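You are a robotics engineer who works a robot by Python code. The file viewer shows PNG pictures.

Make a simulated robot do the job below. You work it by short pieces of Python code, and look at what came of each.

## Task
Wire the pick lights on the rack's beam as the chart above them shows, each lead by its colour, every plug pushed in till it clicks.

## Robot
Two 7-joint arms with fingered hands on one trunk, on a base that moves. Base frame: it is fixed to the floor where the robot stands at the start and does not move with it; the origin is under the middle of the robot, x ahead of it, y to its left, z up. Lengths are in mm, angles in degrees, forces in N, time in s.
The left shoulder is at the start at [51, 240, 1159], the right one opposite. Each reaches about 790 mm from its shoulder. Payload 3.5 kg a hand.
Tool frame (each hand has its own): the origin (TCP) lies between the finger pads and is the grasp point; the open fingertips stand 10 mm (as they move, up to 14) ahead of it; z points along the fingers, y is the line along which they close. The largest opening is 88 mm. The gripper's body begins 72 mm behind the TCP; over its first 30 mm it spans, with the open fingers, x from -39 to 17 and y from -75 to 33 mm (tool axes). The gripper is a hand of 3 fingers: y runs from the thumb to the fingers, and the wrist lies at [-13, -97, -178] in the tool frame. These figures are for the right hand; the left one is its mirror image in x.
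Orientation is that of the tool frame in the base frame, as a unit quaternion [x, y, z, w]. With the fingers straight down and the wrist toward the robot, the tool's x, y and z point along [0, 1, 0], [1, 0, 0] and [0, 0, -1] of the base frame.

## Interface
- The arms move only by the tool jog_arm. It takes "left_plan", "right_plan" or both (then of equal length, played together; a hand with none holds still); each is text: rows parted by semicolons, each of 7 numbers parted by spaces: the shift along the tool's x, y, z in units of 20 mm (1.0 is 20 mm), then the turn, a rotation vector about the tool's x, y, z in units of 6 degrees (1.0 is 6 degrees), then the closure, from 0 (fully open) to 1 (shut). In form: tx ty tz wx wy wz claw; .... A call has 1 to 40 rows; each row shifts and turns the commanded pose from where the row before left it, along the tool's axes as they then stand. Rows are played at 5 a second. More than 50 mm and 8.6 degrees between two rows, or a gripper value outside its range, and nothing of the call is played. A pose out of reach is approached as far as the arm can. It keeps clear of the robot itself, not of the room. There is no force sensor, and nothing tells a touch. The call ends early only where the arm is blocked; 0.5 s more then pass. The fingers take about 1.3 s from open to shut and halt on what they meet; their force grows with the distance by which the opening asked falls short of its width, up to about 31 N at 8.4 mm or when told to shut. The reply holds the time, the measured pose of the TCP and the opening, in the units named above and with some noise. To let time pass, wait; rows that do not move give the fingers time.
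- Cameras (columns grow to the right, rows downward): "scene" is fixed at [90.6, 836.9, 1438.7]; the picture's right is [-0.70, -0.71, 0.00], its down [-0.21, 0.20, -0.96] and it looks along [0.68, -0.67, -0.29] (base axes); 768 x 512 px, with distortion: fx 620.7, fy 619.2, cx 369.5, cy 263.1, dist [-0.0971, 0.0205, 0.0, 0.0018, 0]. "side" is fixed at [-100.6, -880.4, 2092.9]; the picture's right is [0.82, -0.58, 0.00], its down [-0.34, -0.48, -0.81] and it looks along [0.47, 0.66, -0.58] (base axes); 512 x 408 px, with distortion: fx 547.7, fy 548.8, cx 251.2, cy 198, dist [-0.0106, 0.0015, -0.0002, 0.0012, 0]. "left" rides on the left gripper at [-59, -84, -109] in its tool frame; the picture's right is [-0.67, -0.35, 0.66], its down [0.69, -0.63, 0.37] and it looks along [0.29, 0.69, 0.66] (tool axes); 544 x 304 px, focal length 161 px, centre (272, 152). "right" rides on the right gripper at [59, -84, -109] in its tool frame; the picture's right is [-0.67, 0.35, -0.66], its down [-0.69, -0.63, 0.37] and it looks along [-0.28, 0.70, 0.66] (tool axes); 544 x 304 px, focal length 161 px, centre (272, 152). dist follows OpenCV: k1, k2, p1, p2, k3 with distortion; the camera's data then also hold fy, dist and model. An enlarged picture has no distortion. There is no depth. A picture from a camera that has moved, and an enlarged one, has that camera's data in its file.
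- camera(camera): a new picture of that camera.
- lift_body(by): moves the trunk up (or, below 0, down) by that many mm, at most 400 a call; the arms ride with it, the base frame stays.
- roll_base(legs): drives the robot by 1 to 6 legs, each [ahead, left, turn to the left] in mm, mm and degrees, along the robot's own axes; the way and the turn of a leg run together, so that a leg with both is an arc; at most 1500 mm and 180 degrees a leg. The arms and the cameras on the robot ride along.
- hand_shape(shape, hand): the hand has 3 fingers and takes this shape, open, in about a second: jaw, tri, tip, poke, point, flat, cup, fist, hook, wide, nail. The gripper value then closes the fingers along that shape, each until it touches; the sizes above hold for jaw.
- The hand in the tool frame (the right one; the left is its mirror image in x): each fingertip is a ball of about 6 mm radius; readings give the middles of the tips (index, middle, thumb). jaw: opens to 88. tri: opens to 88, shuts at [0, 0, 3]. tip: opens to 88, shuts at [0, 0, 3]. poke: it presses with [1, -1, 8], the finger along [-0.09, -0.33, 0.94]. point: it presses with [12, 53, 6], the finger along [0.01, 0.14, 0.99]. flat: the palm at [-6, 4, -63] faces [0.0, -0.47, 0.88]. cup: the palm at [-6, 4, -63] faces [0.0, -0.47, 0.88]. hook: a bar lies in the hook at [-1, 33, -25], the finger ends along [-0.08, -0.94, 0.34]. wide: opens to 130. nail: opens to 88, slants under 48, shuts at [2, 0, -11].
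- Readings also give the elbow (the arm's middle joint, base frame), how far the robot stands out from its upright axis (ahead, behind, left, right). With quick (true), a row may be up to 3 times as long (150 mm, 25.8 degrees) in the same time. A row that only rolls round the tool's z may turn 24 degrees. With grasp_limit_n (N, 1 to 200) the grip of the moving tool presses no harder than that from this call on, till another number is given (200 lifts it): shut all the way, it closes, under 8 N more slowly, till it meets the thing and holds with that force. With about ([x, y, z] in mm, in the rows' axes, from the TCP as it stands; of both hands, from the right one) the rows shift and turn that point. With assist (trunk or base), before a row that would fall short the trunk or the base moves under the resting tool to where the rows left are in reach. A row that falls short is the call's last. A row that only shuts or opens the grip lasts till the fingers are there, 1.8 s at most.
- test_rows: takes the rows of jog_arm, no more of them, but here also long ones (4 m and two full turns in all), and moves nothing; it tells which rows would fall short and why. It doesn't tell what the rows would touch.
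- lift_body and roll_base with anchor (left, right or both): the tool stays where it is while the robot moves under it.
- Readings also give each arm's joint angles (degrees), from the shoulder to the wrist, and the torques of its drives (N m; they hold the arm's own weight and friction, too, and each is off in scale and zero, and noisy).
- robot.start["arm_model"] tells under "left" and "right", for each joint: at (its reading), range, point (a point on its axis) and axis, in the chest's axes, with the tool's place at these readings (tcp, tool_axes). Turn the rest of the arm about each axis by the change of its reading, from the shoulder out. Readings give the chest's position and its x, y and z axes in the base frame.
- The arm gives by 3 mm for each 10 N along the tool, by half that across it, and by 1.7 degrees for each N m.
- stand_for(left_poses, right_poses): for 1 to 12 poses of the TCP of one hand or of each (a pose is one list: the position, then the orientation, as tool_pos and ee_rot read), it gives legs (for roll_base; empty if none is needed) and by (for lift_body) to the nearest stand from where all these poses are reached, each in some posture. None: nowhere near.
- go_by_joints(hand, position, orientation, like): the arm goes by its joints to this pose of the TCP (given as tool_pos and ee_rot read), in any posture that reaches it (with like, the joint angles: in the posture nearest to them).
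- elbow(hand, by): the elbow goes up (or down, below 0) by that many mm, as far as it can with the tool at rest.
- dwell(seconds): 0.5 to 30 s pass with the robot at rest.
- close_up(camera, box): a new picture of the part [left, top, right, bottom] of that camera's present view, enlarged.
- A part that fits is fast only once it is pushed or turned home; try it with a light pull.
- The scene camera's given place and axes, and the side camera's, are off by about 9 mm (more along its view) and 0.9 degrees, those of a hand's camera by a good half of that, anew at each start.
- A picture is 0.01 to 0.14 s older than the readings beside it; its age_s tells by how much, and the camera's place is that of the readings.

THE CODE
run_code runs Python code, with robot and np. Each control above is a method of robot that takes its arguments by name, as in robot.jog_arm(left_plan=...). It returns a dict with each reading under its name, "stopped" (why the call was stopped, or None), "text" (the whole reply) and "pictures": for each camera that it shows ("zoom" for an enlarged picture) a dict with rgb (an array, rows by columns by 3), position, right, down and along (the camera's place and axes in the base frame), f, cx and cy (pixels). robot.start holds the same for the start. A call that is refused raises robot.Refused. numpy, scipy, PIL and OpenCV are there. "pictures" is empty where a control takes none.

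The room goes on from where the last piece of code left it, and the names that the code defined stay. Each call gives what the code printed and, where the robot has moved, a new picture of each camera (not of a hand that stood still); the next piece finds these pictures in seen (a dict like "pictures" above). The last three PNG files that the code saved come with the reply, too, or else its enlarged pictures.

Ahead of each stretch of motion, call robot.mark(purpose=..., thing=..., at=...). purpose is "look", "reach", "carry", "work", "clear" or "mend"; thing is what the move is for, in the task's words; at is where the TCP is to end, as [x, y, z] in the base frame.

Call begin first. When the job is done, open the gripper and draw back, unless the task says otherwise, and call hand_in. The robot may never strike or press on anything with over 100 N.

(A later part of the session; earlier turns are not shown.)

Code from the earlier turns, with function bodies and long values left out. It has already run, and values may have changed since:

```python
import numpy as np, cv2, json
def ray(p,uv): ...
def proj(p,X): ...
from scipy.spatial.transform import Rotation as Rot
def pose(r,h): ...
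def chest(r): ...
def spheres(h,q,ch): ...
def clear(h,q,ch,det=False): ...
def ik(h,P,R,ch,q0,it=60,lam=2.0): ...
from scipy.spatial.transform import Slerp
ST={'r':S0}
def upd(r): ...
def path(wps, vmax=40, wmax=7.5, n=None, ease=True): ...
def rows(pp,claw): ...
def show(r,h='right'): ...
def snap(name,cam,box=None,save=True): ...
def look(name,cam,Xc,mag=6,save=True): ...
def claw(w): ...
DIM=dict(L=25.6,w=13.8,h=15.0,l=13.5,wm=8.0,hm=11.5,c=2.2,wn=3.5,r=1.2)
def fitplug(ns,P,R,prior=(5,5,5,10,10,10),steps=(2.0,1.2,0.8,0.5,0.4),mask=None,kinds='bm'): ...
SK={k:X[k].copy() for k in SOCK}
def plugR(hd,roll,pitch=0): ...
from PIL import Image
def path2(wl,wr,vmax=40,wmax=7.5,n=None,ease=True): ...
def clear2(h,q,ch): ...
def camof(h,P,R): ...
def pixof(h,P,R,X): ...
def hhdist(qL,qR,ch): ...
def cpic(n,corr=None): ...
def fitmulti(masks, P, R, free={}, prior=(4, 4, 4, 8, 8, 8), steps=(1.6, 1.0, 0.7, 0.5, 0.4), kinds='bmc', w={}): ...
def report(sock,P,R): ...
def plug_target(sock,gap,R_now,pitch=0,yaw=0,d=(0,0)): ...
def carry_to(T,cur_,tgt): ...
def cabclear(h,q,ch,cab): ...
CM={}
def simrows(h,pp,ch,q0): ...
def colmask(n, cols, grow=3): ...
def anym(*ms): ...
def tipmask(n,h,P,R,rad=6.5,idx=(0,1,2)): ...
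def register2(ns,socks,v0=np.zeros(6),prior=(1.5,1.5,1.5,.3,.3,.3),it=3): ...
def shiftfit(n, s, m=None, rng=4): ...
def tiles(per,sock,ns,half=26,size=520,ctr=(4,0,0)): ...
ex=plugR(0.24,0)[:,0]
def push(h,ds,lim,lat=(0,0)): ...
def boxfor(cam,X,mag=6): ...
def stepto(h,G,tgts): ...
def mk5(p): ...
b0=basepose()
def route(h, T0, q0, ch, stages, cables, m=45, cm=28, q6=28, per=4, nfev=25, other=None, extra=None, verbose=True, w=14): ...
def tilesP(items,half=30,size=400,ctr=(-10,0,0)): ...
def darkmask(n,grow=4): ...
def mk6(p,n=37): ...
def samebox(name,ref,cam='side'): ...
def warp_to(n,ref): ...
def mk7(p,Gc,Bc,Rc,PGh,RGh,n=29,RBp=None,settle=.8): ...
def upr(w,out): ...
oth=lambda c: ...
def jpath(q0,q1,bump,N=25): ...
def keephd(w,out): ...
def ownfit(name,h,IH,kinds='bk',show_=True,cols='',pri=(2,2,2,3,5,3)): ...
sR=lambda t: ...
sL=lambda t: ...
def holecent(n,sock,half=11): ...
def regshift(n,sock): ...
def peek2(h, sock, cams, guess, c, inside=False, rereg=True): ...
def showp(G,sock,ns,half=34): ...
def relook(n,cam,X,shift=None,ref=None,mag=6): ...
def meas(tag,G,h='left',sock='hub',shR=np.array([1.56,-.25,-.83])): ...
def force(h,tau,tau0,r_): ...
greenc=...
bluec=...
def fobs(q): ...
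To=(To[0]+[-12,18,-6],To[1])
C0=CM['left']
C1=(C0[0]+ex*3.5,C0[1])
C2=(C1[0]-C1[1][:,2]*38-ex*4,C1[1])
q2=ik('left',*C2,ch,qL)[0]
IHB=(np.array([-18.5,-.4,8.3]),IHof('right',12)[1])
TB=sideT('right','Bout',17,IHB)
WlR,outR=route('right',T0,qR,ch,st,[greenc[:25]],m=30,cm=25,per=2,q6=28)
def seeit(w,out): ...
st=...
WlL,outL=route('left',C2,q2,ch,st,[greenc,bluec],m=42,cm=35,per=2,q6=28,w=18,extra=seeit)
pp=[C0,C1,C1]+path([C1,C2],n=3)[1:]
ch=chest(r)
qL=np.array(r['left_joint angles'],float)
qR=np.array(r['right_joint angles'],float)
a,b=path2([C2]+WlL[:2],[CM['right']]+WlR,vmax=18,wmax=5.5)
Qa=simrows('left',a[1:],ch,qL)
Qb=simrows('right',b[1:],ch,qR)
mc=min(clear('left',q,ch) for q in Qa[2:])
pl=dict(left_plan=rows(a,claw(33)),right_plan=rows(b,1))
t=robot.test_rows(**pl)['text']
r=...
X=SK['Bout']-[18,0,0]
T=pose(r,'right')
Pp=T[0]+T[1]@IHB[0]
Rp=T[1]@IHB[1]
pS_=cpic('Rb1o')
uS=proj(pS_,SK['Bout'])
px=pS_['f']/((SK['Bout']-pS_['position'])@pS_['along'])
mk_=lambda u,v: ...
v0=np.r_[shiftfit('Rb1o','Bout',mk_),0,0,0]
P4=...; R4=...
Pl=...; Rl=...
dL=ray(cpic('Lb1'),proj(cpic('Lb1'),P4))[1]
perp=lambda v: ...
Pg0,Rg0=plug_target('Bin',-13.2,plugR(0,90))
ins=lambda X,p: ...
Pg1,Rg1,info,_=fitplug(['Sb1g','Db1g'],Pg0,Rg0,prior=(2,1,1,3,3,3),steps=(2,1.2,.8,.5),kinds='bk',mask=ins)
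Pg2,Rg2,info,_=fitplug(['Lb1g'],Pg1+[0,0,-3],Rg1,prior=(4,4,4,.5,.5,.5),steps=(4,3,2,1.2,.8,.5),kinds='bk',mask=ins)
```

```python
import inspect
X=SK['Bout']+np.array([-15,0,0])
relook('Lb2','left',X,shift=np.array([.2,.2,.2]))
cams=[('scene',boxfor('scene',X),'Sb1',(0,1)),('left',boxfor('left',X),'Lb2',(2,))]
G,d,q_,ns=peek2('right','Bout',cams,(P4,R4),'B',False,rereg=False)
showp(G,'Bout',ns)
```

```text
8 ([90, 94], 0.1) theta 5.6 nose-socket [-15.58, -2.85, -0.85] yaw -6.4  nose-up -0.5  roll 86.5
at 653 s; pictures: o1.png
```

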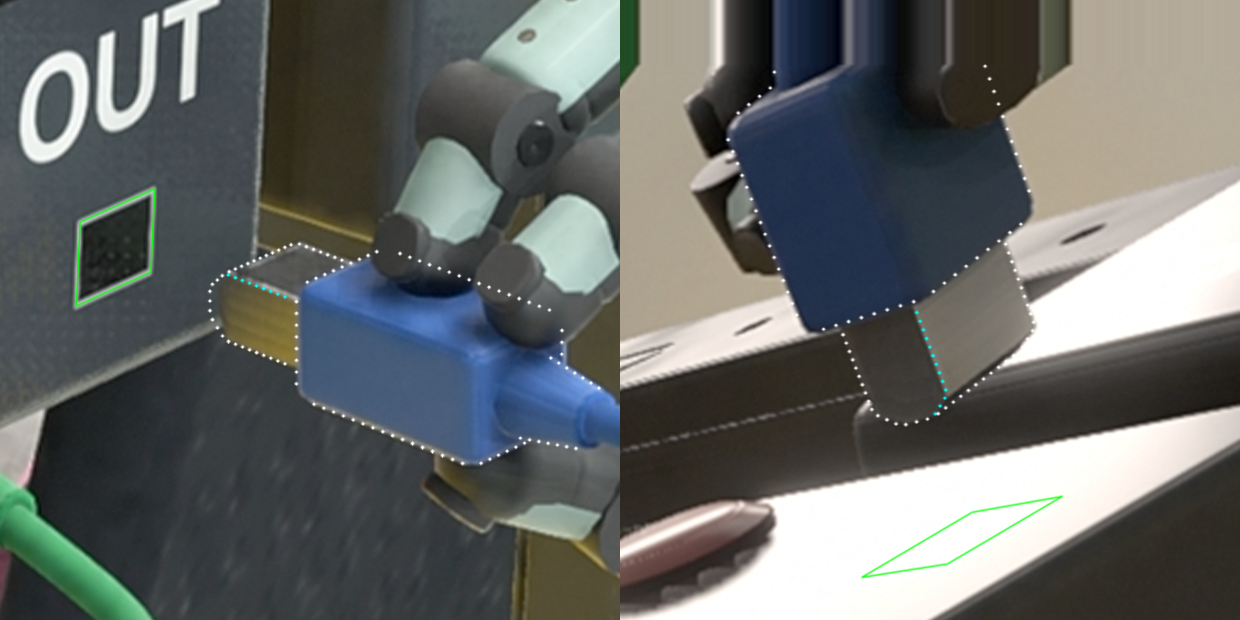

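```python
robot.mark(purpose='carry',thing='blue plug into B OUT',at=(SK['Bout']+np.array([-32,0,0])).tolist())
Gt=stepto('right',G,[plug_target('Bout',6,G[1])])
X=SK['Bout']+np.array([-10,0,0])
cams=[('scene',boxfor('scene',X),'Sb1',(0,1)),('left',boxfor('left',X),'Lb2',(2,))]
G,d,q_,ns=peek2('right','Bout',cams,Gt,'B',False,rereg=False)
showp(G,'Bout',ns)
```

```text
t 653.5 None [610.5, 68.1, 1066.5] [[5.1, 10.1, 2.5], [-10.0, 10.2, 3.9], [-0.8, -10.7, 1.4]]
9 ([94, 98], 0.11) theta 5.2 nose-socket [-6.15, -0.63, -0.24] yaw -0.4  nose-up -0.4  roll 90.3
at 654 s; pictures: scene, right, side, o1.png
```

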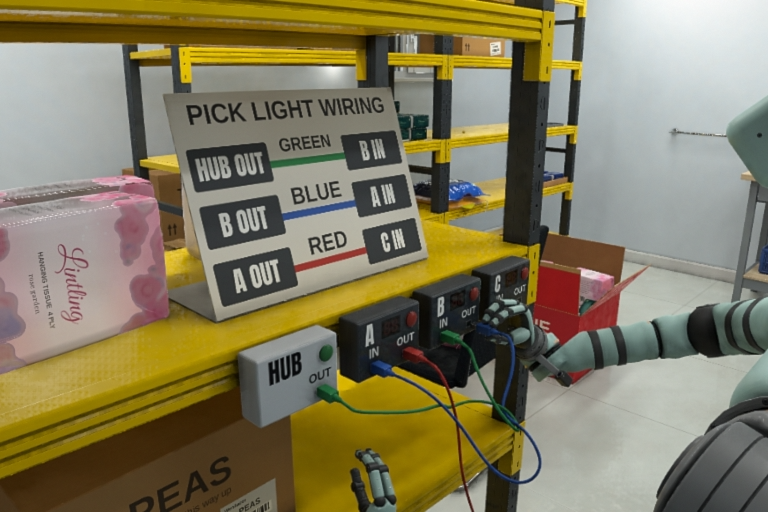

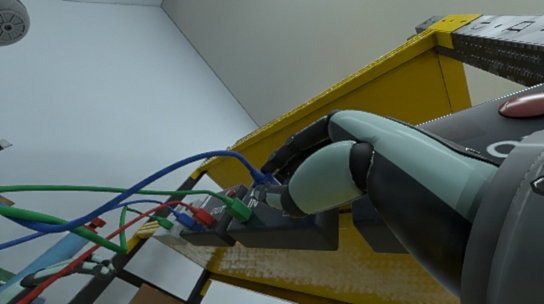

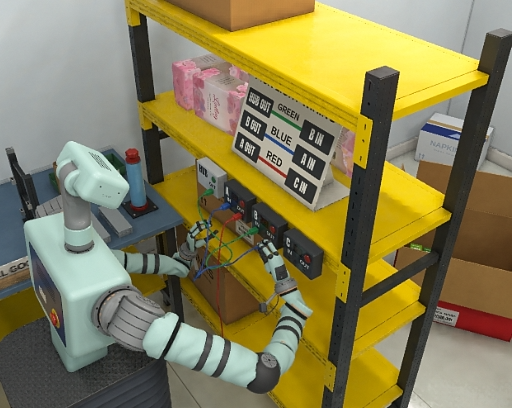

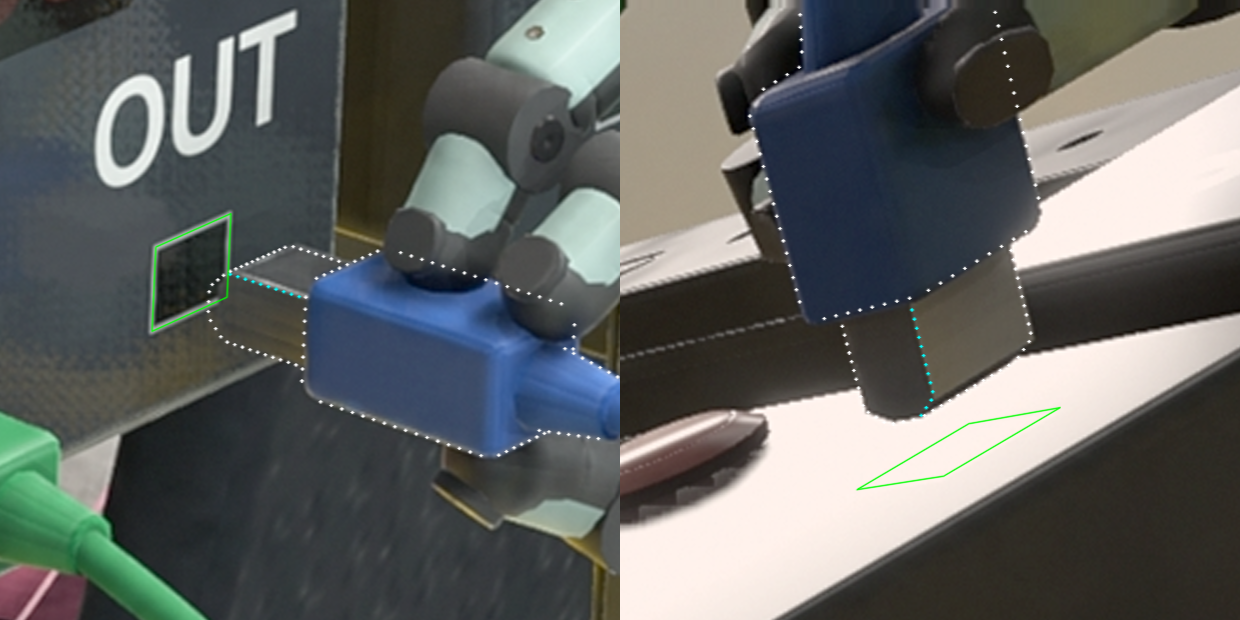

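```python
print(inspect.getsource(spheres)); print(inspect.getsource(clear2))
r=ST['r'];ch=chest(r);q0=np.array(r['right_joint angles'])
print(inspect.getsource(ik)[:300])
T13=carry_to(CM['right'],G,plug_target('Bout',-13,G[1]))
print(T13[0].round(1),T13[1].round(2))
for nm,pt in dict(palm=[-24,0,-60],palm2=[-24,20,-90],palm3=[-24,-20,-109],body=[-39,-75,-72],body2=[-39,33,-102],kn=[-16,35,-30]).items():print(nm,(T13[0]+T13[1]@np.array(pt)).round(0))
```

```text
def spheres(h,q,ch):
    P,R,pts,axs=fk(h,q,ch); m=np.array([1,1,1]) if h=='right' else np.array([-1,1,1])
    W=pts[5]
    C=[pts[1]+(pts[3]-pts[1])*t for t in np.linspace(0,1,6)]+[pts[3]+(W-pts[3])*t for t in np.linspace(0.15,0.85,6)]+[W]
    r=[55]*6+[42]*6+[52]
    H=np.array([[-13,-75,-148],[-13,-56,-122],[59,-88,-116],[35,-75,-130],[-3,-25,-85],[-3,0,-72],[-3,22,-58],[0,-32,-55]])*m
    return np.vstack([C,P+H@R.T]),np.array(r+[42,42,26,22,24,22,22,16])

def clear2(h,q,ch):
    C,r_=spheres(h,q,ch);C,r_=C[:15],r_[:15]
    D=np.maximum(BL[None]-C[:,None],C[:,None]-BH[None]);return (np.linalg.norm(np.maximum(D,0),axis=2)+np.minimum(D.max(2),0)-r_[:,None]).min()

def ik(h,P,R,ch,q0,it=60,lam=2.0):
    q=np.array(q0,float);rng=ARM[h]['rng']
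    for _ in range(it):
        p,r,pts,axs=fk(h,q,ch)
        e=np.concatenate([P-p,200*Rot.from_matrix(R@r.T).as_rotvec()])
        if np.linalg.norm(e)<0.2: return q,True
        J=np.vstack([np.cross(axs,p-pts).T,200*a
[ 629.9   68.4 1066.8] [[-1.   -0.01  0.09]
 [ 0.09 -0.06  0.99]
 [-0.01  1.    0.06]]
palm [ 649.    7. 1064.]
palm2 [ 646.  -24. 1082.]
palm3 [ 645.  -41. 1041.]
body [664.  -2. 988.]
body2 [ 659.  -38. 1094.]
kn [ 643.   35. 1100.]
at 654 s; pictures: none, as the robot has not moved
```

```python
Gt=stepto('right',G,[plug_target('Bout',1.2,G[1])])
X=SK['Bout']+np.array([-8,0,0])
cams=[('scene',boxfor('scene',X),'Sb1',(0,1)),('left',boxfor('left',X),'Lb2',(2,))]
G,d,q_,ns=peek2('right','Bout',cams,Gt,'B',True,rereg=False)
showp(G,'Bout',ns)
```

```text
t 657.8 None [616.4, 68.6, 1065.6] [[5.1, 10.1, 2.5], [-10.0, 10.2, 3.9], [-0.8, -10.7, 1.4]]
10 ([95, 95], 0.1) theta 3.2 nose-socket [-0.77, -1.4, -0.59] yaw -2.0  nose-up -0.1  roll 89.7
at 658 s; pictures: scene, right, side, o1.png
```

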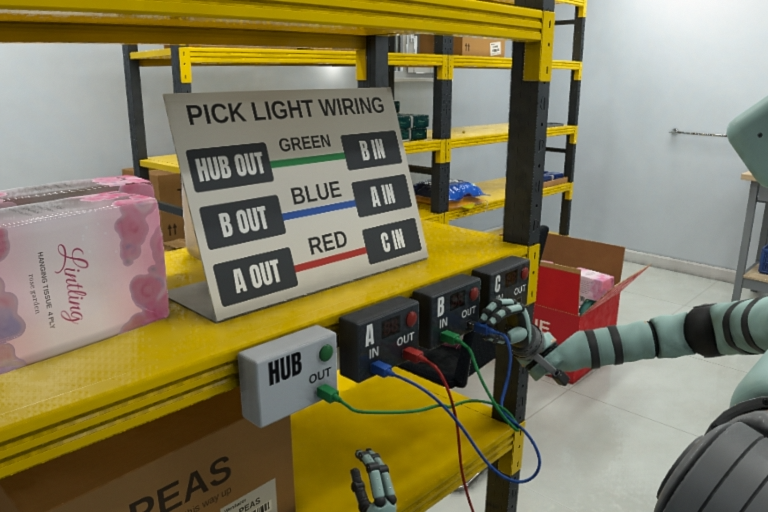

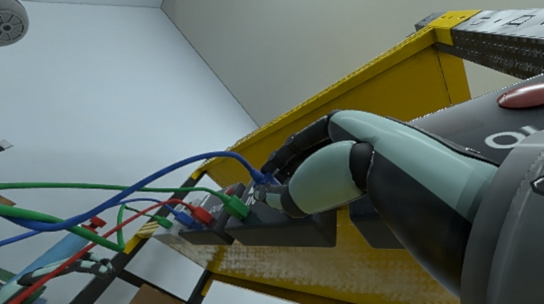

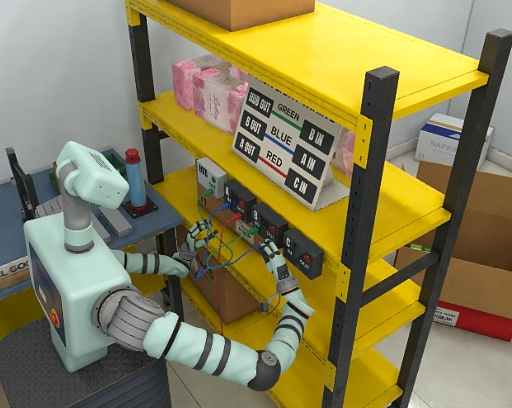

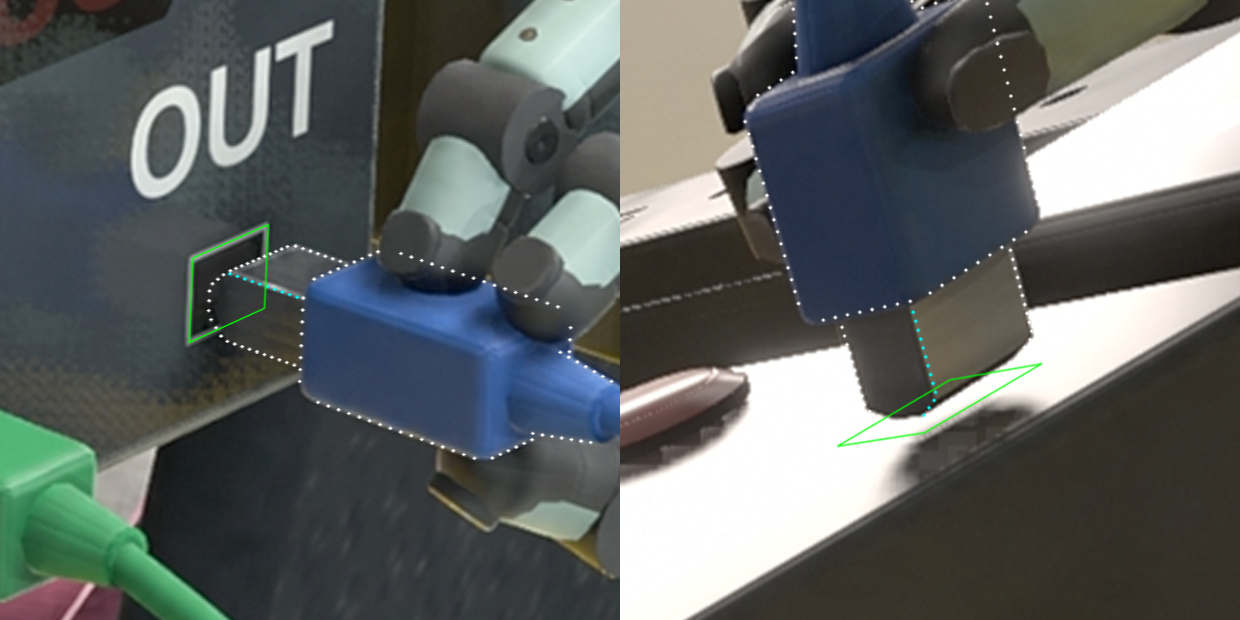

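```python
import time
G,d,q_,ns=peek2('right','Bout',cams,G,'B',True,rereg=False)
t0=time.time()
G,d,q_,ns=peek2('right','Bout',cams,G,'B',True,rereg=False)
dt=min(3.9,time.time()-t0);print('dt',dt)
c=CM['right'][0]+ex*2;Rz=Rot.from_euler('z',-0.4*(dt+.3),degrees=True).as_matrix()
Gp=(c+Rz@(G[0]-c),Rz@G[1])
if abs(d[1])<4 and abs(d[2])<2 and q_[1]<.3:
    robot.mark(purpose='work',thing='push the blue plug into B OUT',at=(SK['Bout']+np.array([-22,-5,0])).tolist())
    Gt=stepto('right',Gp,[plug_target('Bout',g,G[1]) for g in (1.2,0.6,-1.5,-4,-6)])
    G,d,q_,ns=peek2('right','Bout',cams,Gt,'B',True,rereg=False)
showp(G,'Bout',ns)
```

```text
11 ([94, 96], 0.1) theta 2.6 nose-socket [-0.74, -1.6, -0.64] yaw -2.6  nose-up -0.1  roll 89.5
12 ([93, 96], 0.1) theta 2.6 nose-socket [-0.73, -1.6, -0.64] yaw -2.6  nose-up -0.1  roll 89.4
dt 1.0981121063232422
   t 660.9 None [622.1, 69.6, 1066.3] [[5.1, 10.1, 2.5], [-8.6, 10.0, 3.4], [1.2, -11.3, 1.6]]
13 ([70, 81], 0.15) theta 3.0 nose-socket [4.48, 0.45, -0.31] yaw 1.0  nose-up -1.5  roll 90.9
at 661 s; pictures: scene, right, side, o1.png
```

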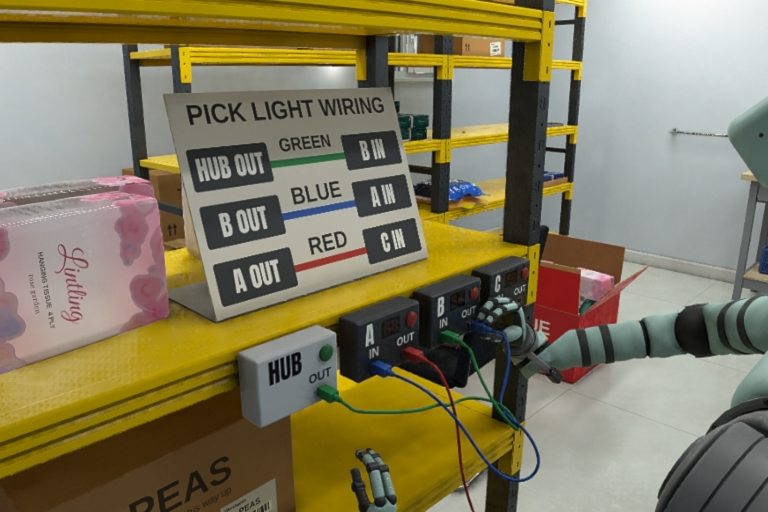

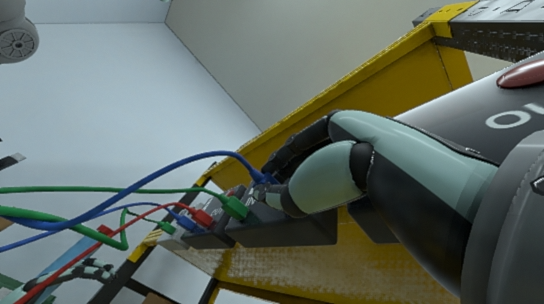

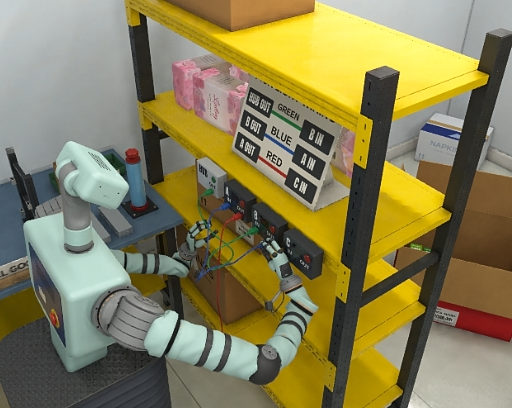

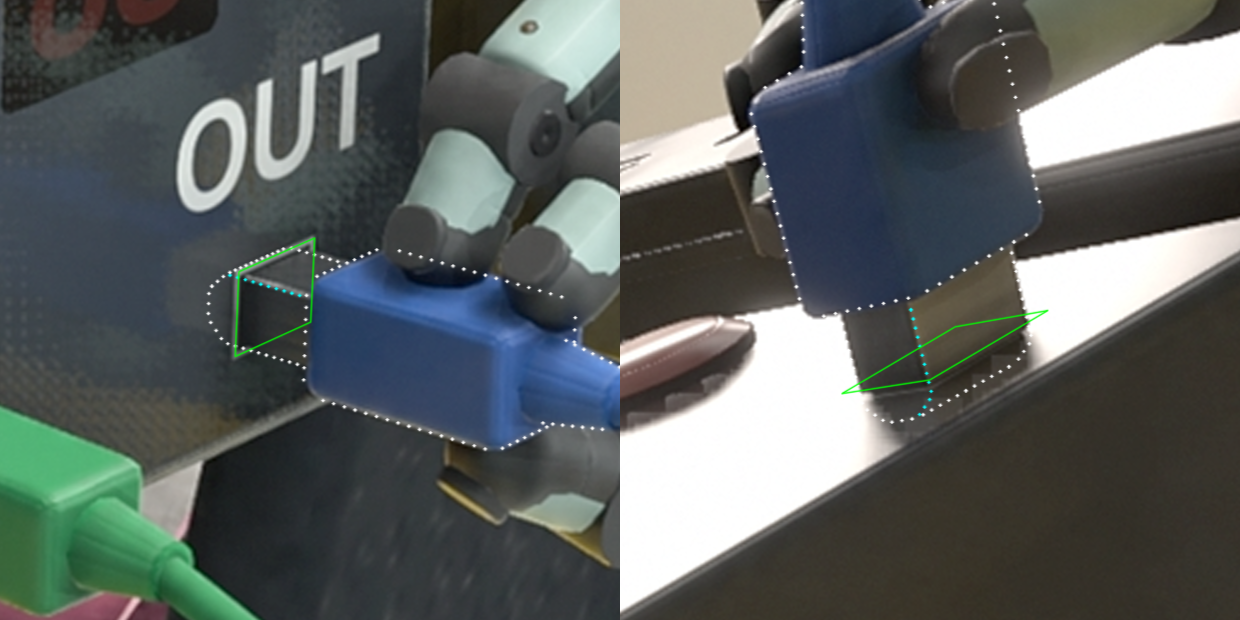

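```python
r=ST['r'];print(CM['right'][0].round(1),r['right_tool_pos'],r['right_joint angles'],r['right_opening'])
Rm=Rot.from_quat(r['right_ee_rot']).as_matrix() if 'right_ee_rot' in r else None
print([k for k in r.keys() if k.startswith('right')])
print(Rot.from_matrix(Rm@CM['right'][1].T).as_rotvec(degrees=True).round(2), CM['right'][1].round(3))
print(r['right_joint torques'] if 'right_joint torques' in r else '')
look('Rb5','right',SK['Bout']+np.array([-5,-50,0]),2.2)
```

```text
[ 622.6   68.4 1067.3] [622.1, 69.6, 1066.3] [54.4, 47.7, -58.3, 74.4, 2.8, 87.7, 28.2] 8.2
['right_tool_pos', 'right_ee_rot', 'right_opening', 'right_shape', 'right_fingertips', 'right_joint angles', 'right_joint torques', 'right_elbow', "right joints allow a turn about the tool's z of"]
[-0.06 -0.1   0.03] [[-1.   -0.01  0.03]
 [ 0.03 -0.07  1.  ]
 [-0.01  1.    0.07]]
[16.89, 5.01, 5.57, 0.53, 0.8, 0.05, -0.03]
at 662 s; pictures: Rb5.png
```

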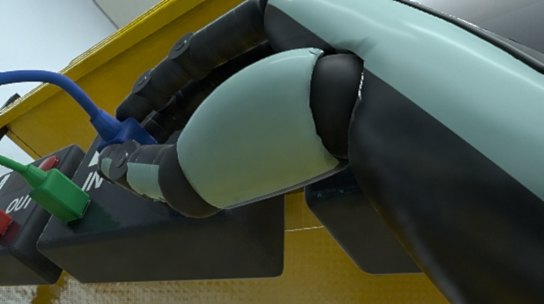

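```python
r=push('right',[2.2,4.6],14,(-0.6,0.3))
Gt=(G[0]+ex*4,G[1])
G,d,q_,ns=peek2('right','Bout',cams,Gt,'B',True,rereg=False)
showp(G,'Bout',ns)
```

```text
t 662.3 None right cmd [ 627.2   67.8 1067.6] at [625.0, 68.5, 1067.5] 8.2 [[5.1, 8.6, 2.3], [-9.0, 8.9, 2.7], [1.9, -12.1, 2.5]]
14 ([58, 72], 0.11) theta 4.4 nose-socket [7.74, 0.73, -0.64] yaw 2.6  nose-up -2.1  roll 91.8
at 663 s; pictures: scene, right, side, o1.png
```

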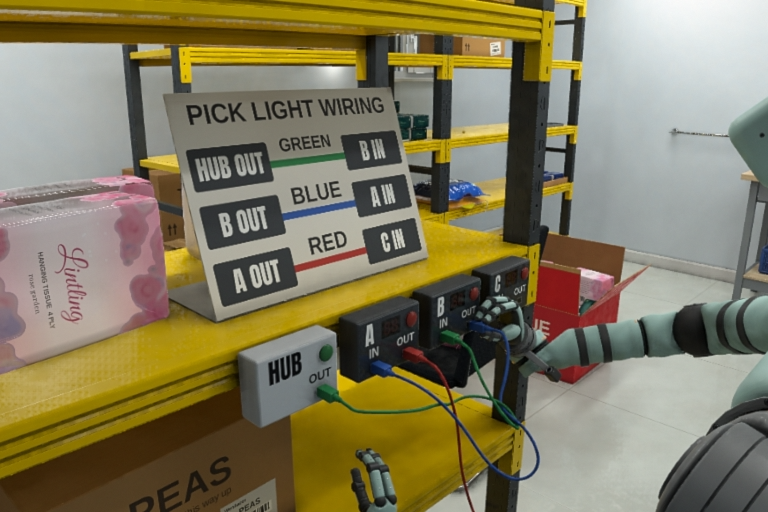

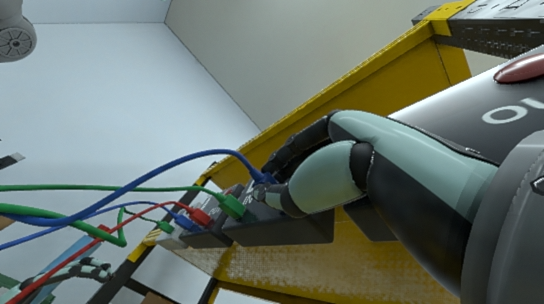

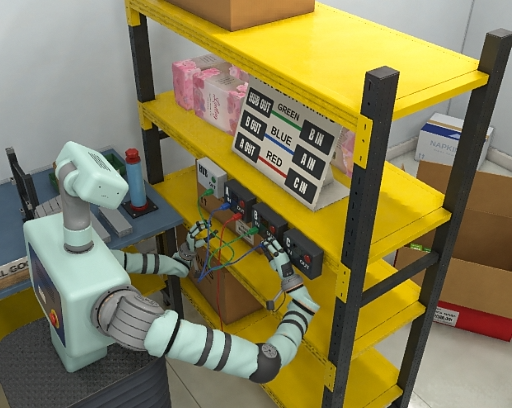

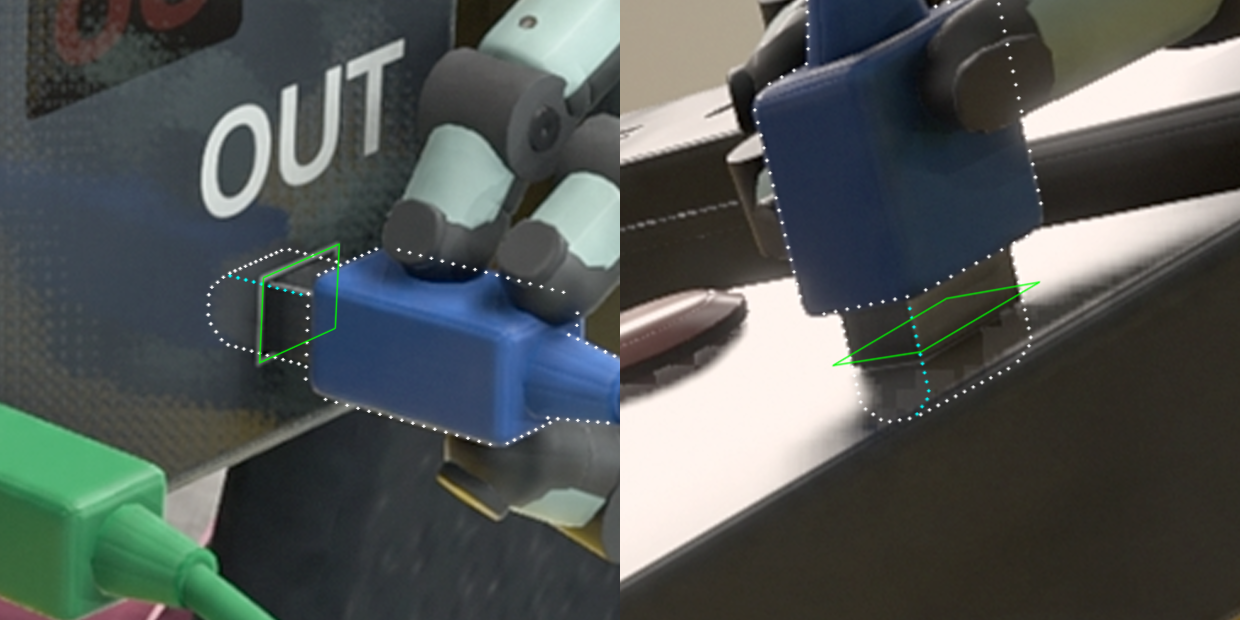

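```python
P0,R0=CM['right'];c=P0+R0@np.array([0,0,2.5]);pp=[CM['right']]
for s in (.25,.5,.75,1):
    Rz=Rot.from_euler('z',-14*s,degrees=True).as_matrix()
    pp.append((c+Rz@(P0-c)+np.array([0.3,2.0,-1.7])*min(1,2*s),Rz@R0))
print(robot.test_rows(right_plan=rows(pp,1))['text'][:200])
r=robot.jog_arm(right_plan=rows(pp,1),grasp_limit_n=7);upd(r);CM['right']=pp[-1];print(r['time'],r['stopped'],pp[-1][0].round(1),r['right_tool_pos'],r['right_fingertips'],r['right_joint angles'])
G,d,q_,ns=peek2('right','Bout',cams,G,'B',True,rereg=False)
showp(G,'Bout',ns)
```

```text
every row is in reach
right fingertips at the last pose, as now bent (base frame): [[622.0, 74.0, 1075.0], [636.0, 70.0, 1075.0], [627.0, 74.0, 1054.0]]
664.1 None [ 626.9   69.9 1065.9] [625.3, 69.7, 1065.7] [[5.0, 9.9, 2.6], [-9.4, 10.4, 4.0], [0.0, -12.3, 3.0]] [48.1, 50.8, -54.1, 86.0, 14.9, 71.1, 19.2]
15 ([47, 70], 0.13) theta 17.8 nose-socket [8.73, 1.64, -1.95] yaw 2.1  nose-up -3.9  roll 92.4
at 664 s; pictures: scene, right, side, o1.png
```

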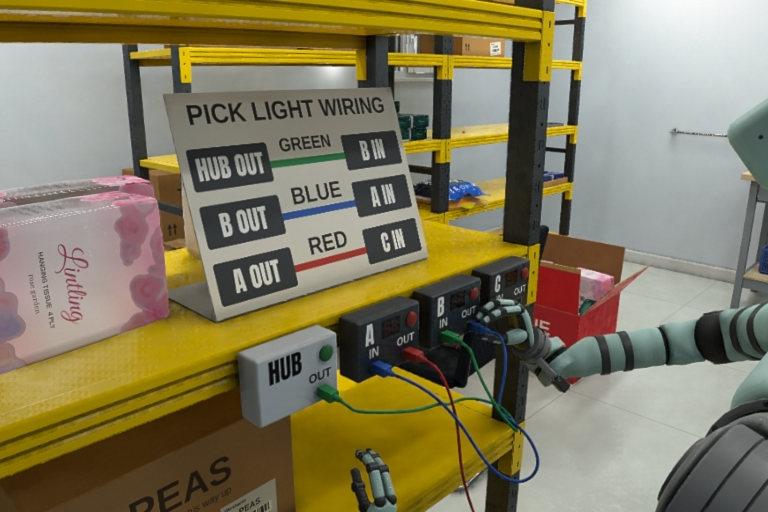

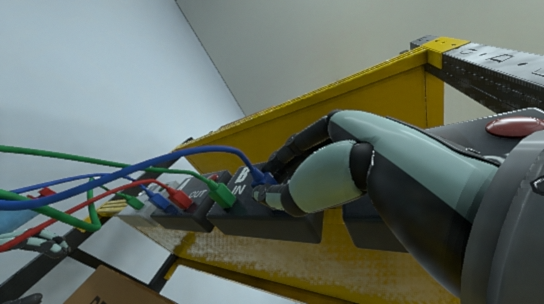

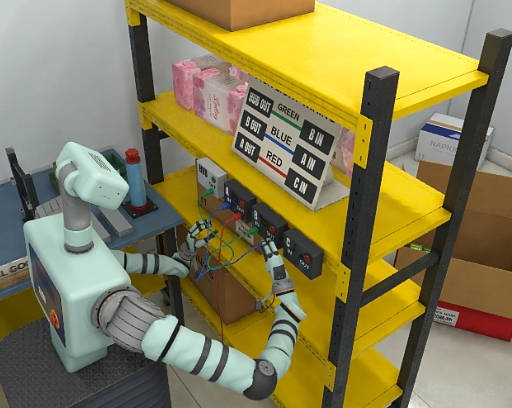

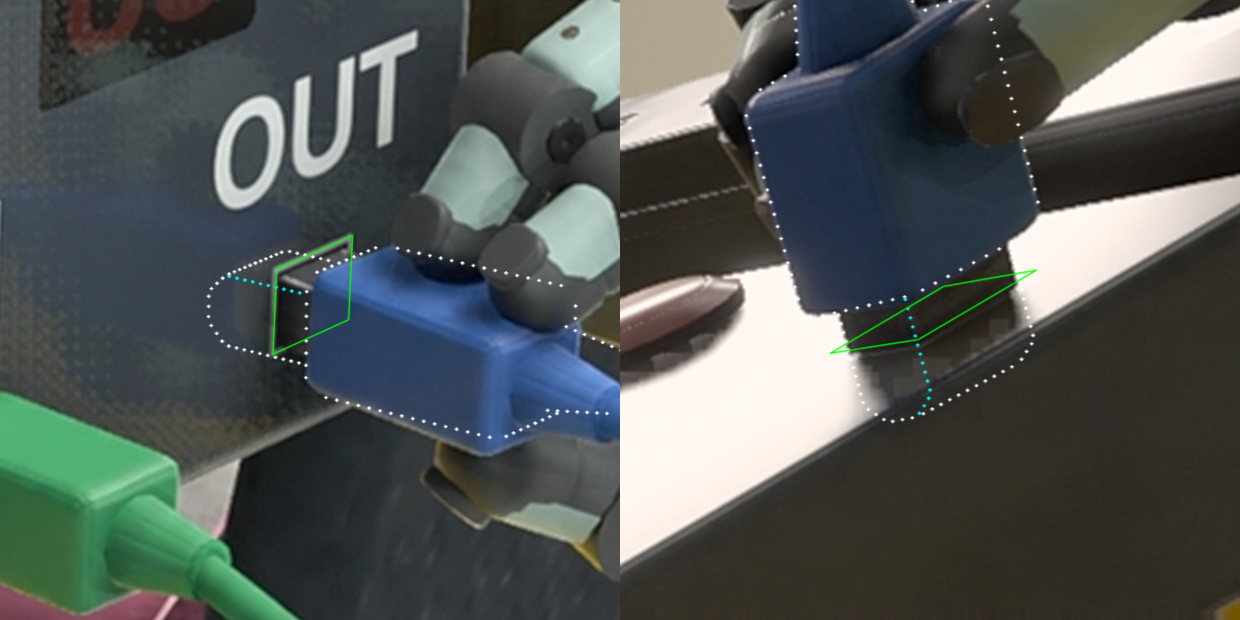

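```python
G,d,q_,ns=peek2('right','Bout',cams,plug_target('Bout',-9,G[1]),'B',True,rereg=False)
showp(G,'Bout',ns)
r=ST['r'];Pm,Rm=np.array(r['right_tool_pos']),Rot.from_quat(r['right_ee_rot']).as_matrix()
Gs=plugR(0.24,0);bf=G[0]+G[1][:,0]*(DIM['l']-13.5)
print(DIM)
for t in r['right_fingertips']:print((Gs.T@(Pm+Rm@np.array(t)-bf)).round(1))
```

```text
16 ([58, 70], 0.09) theta 13.5 nose-socket [8.54, 0.06, -0.33] yaw -2.6  nose-up 0.9  roll 89.2
{'L': 25.6, 'w': 13.8, 'h': 15.0, 'l': 13.5, 'wm': 8.0, 'hm': 11.5, 'c': 2.2, 'wn': 3.5, 'r': 1.2}
[-25.2  -1.   10.1]
[-11.   -3.7  10.8]
[-19.7  -0.7 -12. ]
at 664 s; pictures: o1.png
```

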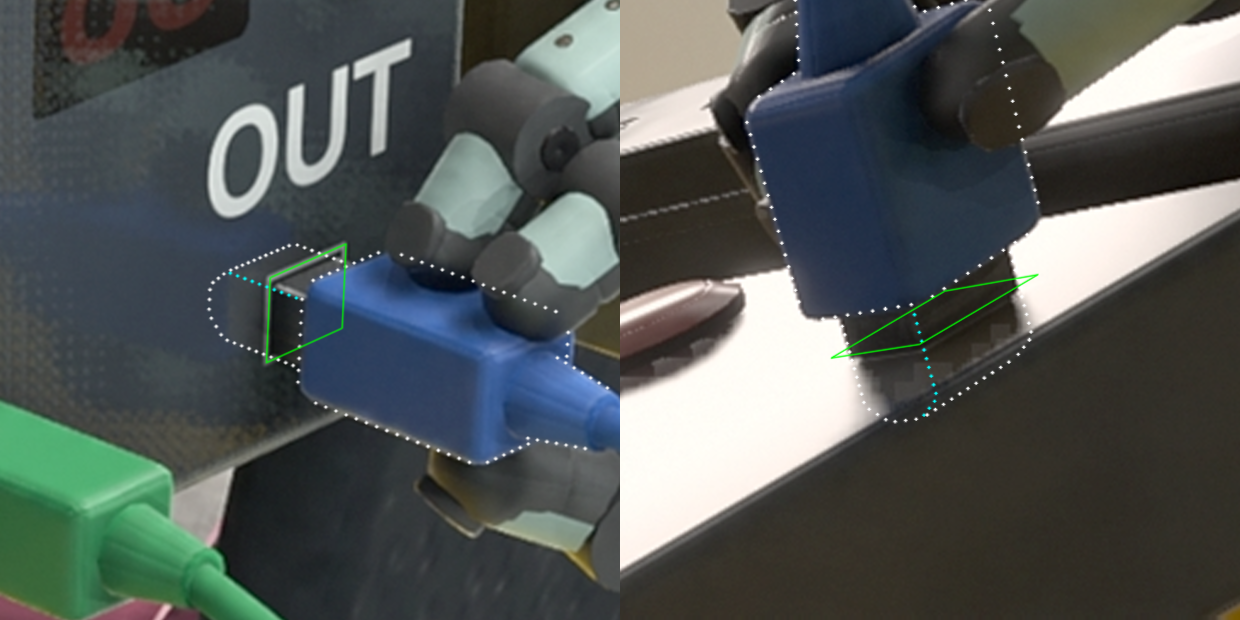

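```python
r=robot.jog_arm(right_plan='0 0 0 0 0 0 1;0 0 0 0 0 0 1',grasp_limit_n=28);upd(r);tau0=r['right_joint torques'];print(r['time'],r['right_tool_pos'],r['right_fingertips'],tau0)
r=push('right',[1.5,3.2,4.8],28,(-0.6,-0.6))
print(force('right',r['right_joint torques'],tau0,r))
G,d,q_,ns=peek2('right','Bout',cams,plug_target('Bout',-10,G[1]),'B',True,rereg=False)
showp(G,'Bout',ns)
def tipsrel(h,G):
    r=ST['r'];Pm,Rm=np.array(r[h+'_tool_pos']),Rot.from_quat(r[h+'_ee_rot']).as_matrix();Gs=plugR(0.24,0)
    print([(Gs.T@(Pm+Rm@np.array(t)-G[0])).round(1).tolist() for t in r[h+'_fingertips']])
tipsrel('right',G)
```

```text
664.7 [625.2, 69.9, 1065.7] [[5.0, 9.4, 3.2], [-9.7, 10.4, 3.2], [0.7, -11.2, 2.3]] [15.52, 6.03, 5.88, 0.31, 1.05, -0.05, -0.1]
t 665.6 None right cmd [ 631.7   69.3 1065.3] at [628.1, 70.4, 1066.6] 5.9 [[5.0, 9.4, 3.2], [-8.4, 9.4, 2.7], [1.2, -10.9, 3.6]]
[7.1 1.7 0.6]
17 ([51, 60], 0.13) theta 14.2 nose-socket [11.19, -0.5, -0.69] yaw -1.8  nose-up -0.2  roll 91.1
[[-24.9, 1.0, 10.6], [-12.1, -3.1, 10.7], [-20.5, 1.5, -9.6]]
at 666 s; pictures: scene, side, o1.png
```

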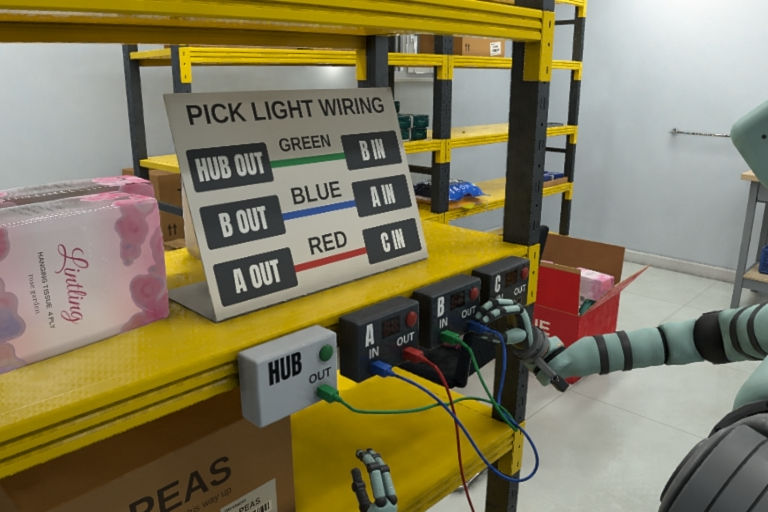

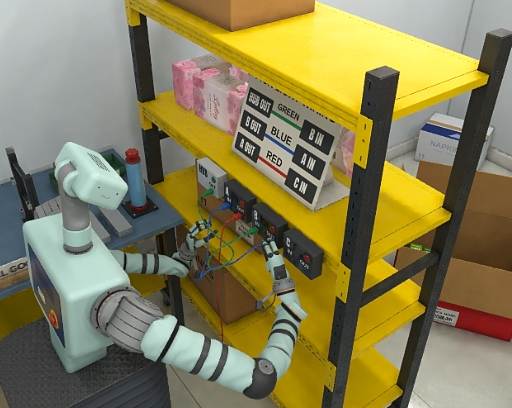

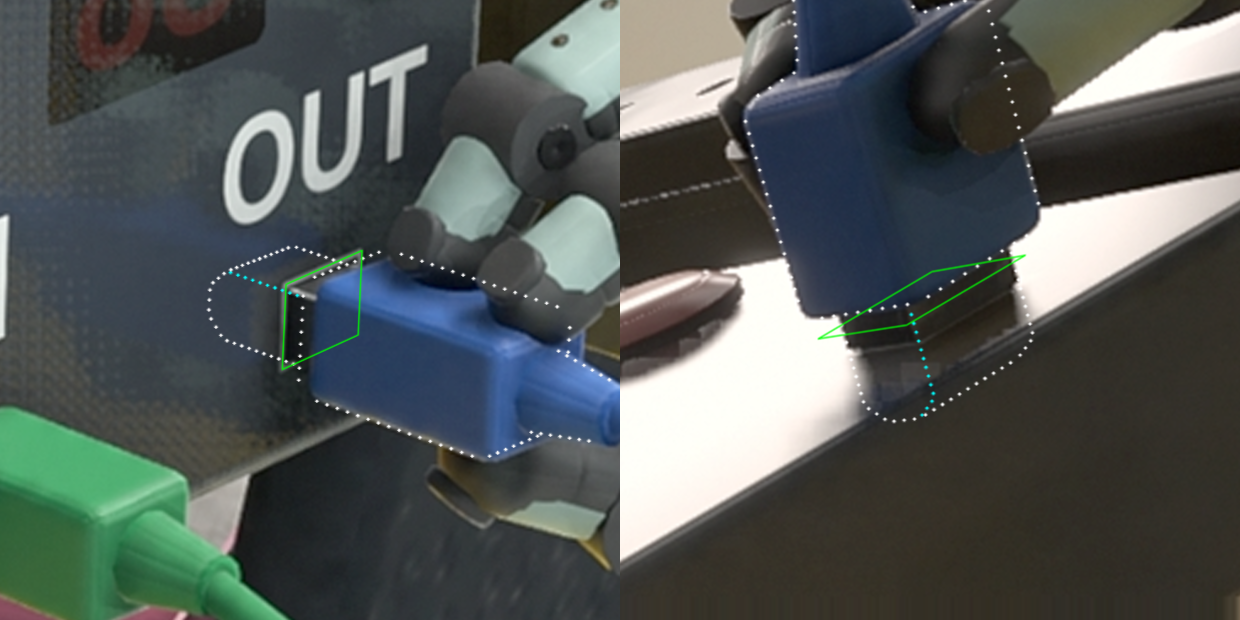

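```python
r=push('right',[2,4,5.5],28,(-0.8,-1.0))
print(force('right',r['right_joint torques'],tau0,r))
res=[]
for dp in (9.5,11.5,13.2):
    res.append(peek2('right','Bout',cams,plug_target('Bout',-dp,G[1]),'B',True,rereg=False))
G,d,q_,ns=min(res,key=lambda a:a[2][1]/sum(a[2][0]))
showp(G,'Bout',ns);tipsrel('right',G)
```

```text
t 666.5 None right cmd [ 637.2   68.6 1064.3] at [632.9, 68.3, 1065.8] 5.9 [[5.0, 9.4, 3.2], [-8.3, 10.4, 4.5], [2.0, -10.4, 2.2]]
[ 5.6 -0.2 -1.1]
18 ([37, 45], 0.09) theta 14.2 nose-socket [11.38, -0.64, -1.01] yaw -1.7  nose-up -0.4  roll 95.2
19 ([41, 36], 0.09) theta 14.9 nose-socket [13.76, -0.75, -0.65] yaw -1.0  nose-up -0.2  roll 89.5
20 ([41, 41], 0.11) theta 15.2 nose-socket [14.0, -0.64, -0.67] yaw -0.8  nose-up -0.2  roll 90.0
[[-20.3, -1.0, 10.1], [-7.1, -3.4, 11.3], [-17.1, -1.6, -9.7]]
at 666 s; pictures: scene, right, side, o1.png
```

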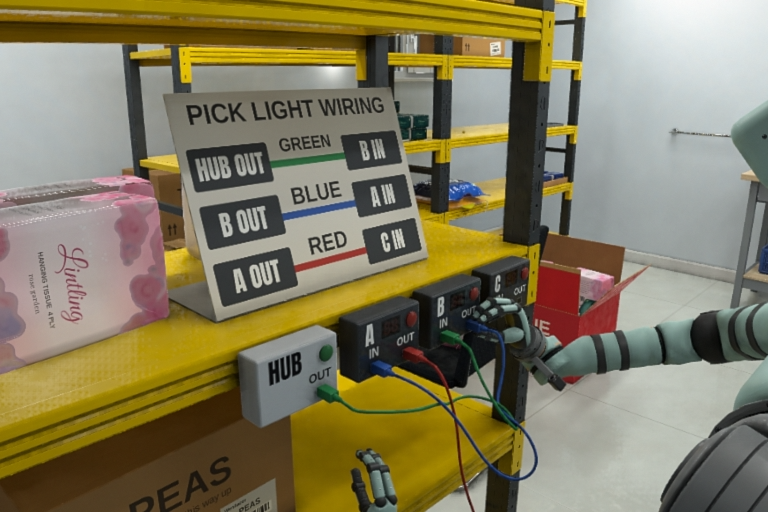

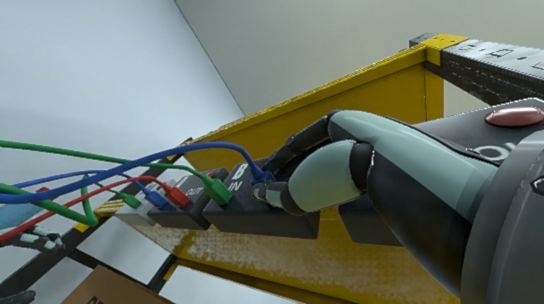

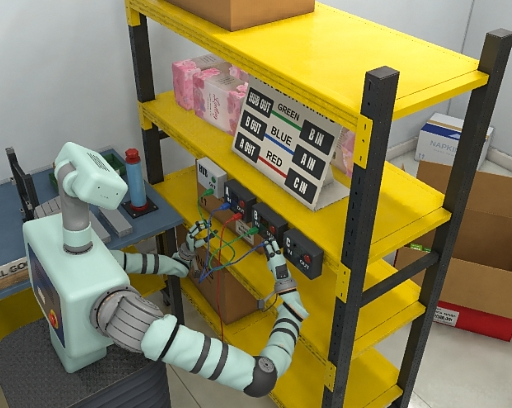

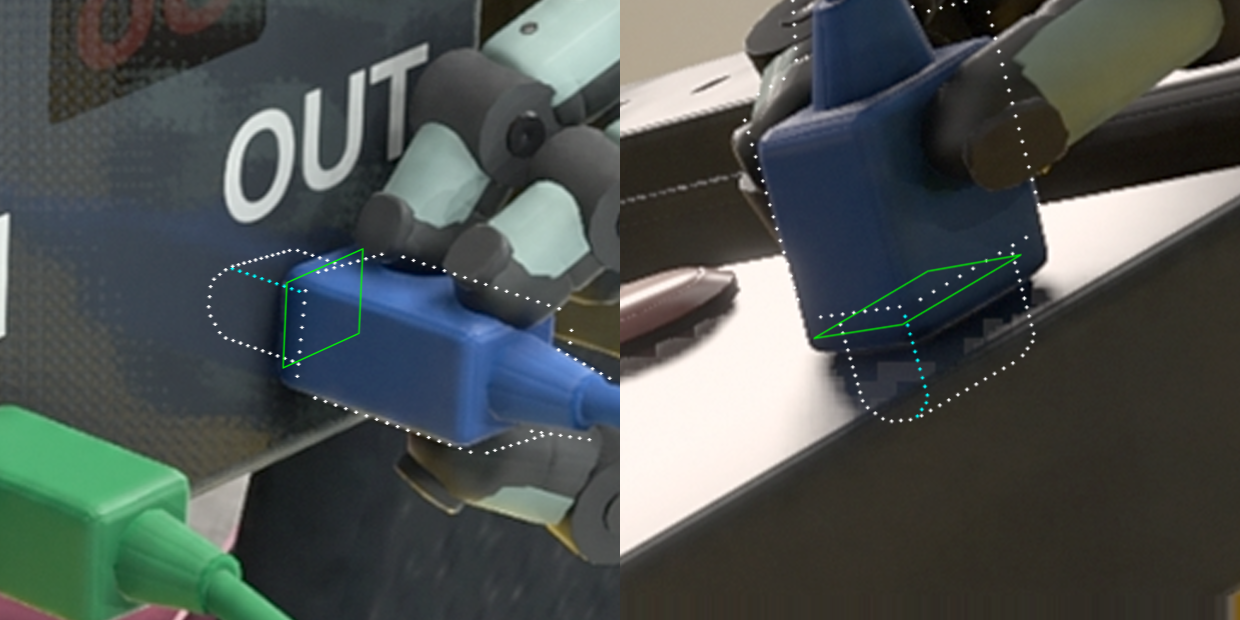

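```python
robot.mark(purpose='work',thing='light pull on the blue plug in B OUT',at=(CM['right'][0]-ex*10).tolist())
r=push('right',[-3.5,-7,-10.3],20,(0.6,1.0))
print(force('right',r['right_joint torques'],tau0,r))
res=[]
for dp in (10.5,12,13.2):
    res.append(peek2('right','Bout',cams,plug_target('Bout',-dp,G[1]),'B',True,rereg=False))
G,d,q_,ns=res[-1]
showp(G,'Bout',ns);tipsrel('right',G)
```

```text
t 667.4 None right cmd [ 626.9   69.1 1065.3] at [628.0, 69.6, 1066.0] 5.8 [[0.7, 10.4, 3.3], [-9.4, 10.0, 3.9], [-3.0, -11.6, 2.2]]
[-8.5 -2.2 -0.8]
21 ([50, 44], 0.14) theta 15.6 nose-socket [13.05, -0.14, 0.08] yaw -0.5  nose-up 1.4  roll 87.5
22 ([38, 42], 0.12) theta 16.0 nose-socket [13.18, 0.09, -0.14] yaw -0.1  nose-up 1.1  roll 87.7
23 ([39, 43], 0.13) theta 15.9 nose-socket [13.15, 0.07, -0.11] yaw -0.1  nose-up 1.1  roll 87.2
[[-22.7, -1.1, 10.8], [-12.9, -3.3, 10.5], [-19.0, -1.9, -11.2]]
at 667 s; pictures: scene, right, side, o1.png
```

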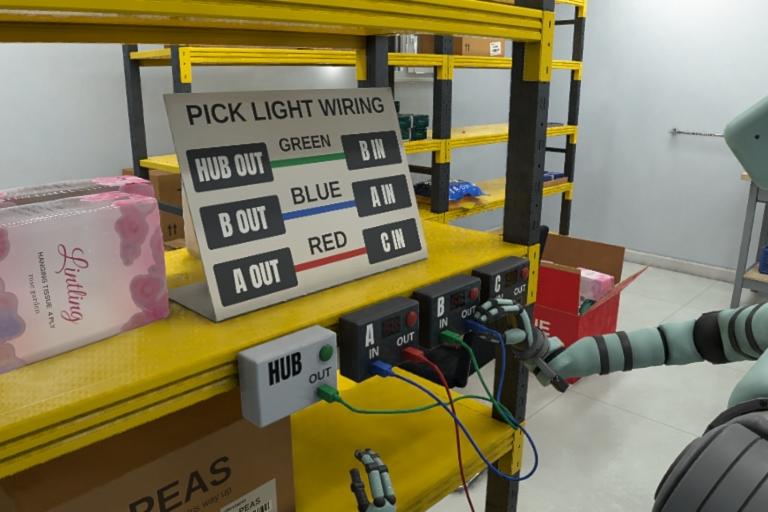

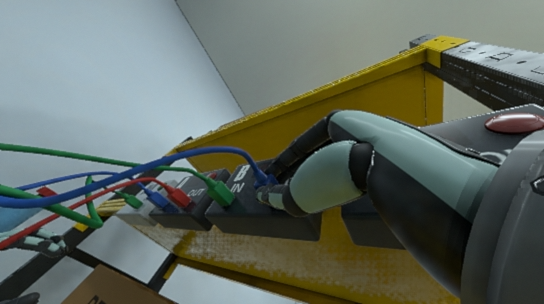

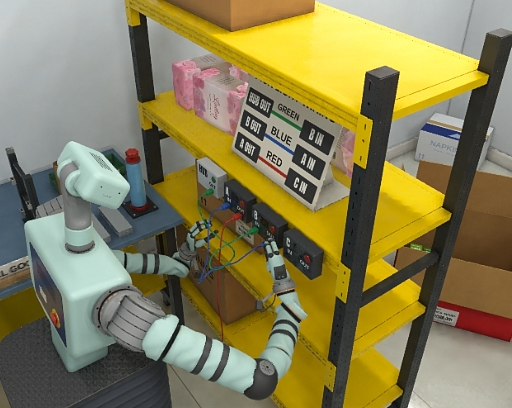

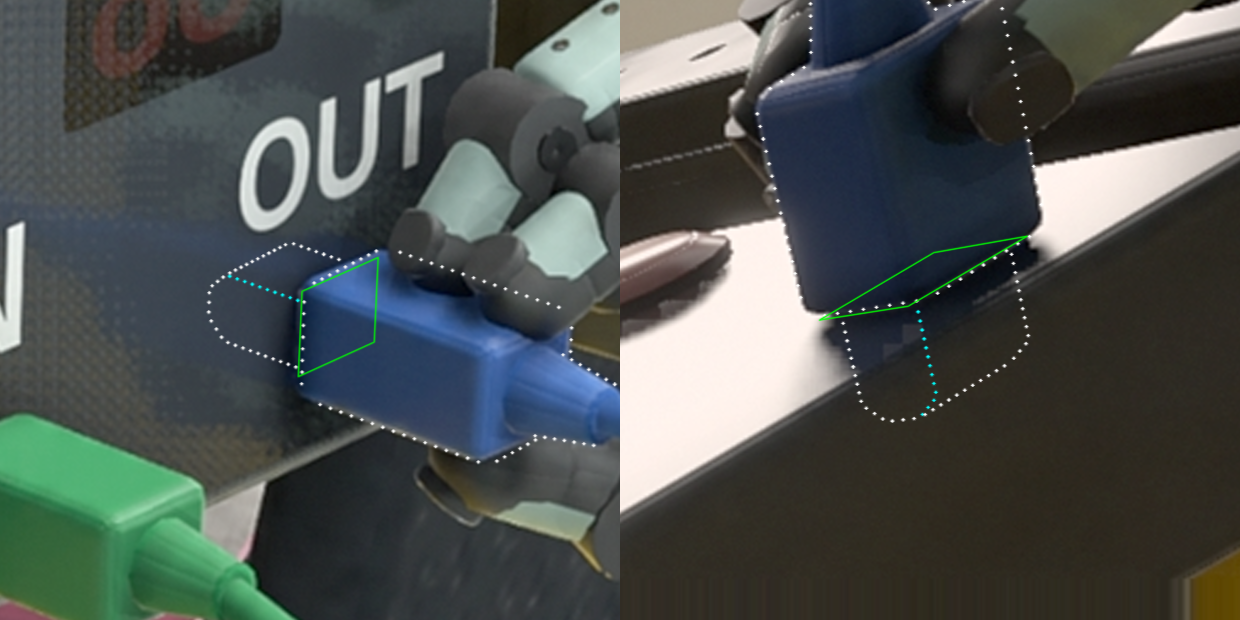

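```python
robot.mark(purpose='clear',thing='let go of the blue plug in B OUT',at=(CM['right'][0]-CM['right'][1][:,2]*38).tolist())
P0,R0=CM['right'];P1=P0+ex*3.5
pp=[(P0,R0),(P1,R0),(P1,R0),(P1-R0[:,2]*8,R0),(P1-R0[:,2]*22-ex*2,R0),(P1-R0[:,2]*38-ex*5,R0)]
s=rows(pp,[1,claw(33),claw(33),claw(33),claw(33)]) if False else None
print(claw(33))
```

```text
0.625
at 667 s; pictures: none, as the robot has not moved
```

```python
snap('Dr1','side',[170,200,300,400]);snap('Lr1','left');snap('Sr1','scene',[330,300,640,512])
```

```text
at 667 s; pictures: Dr1.png, Lr1.png, Sr1.png
```

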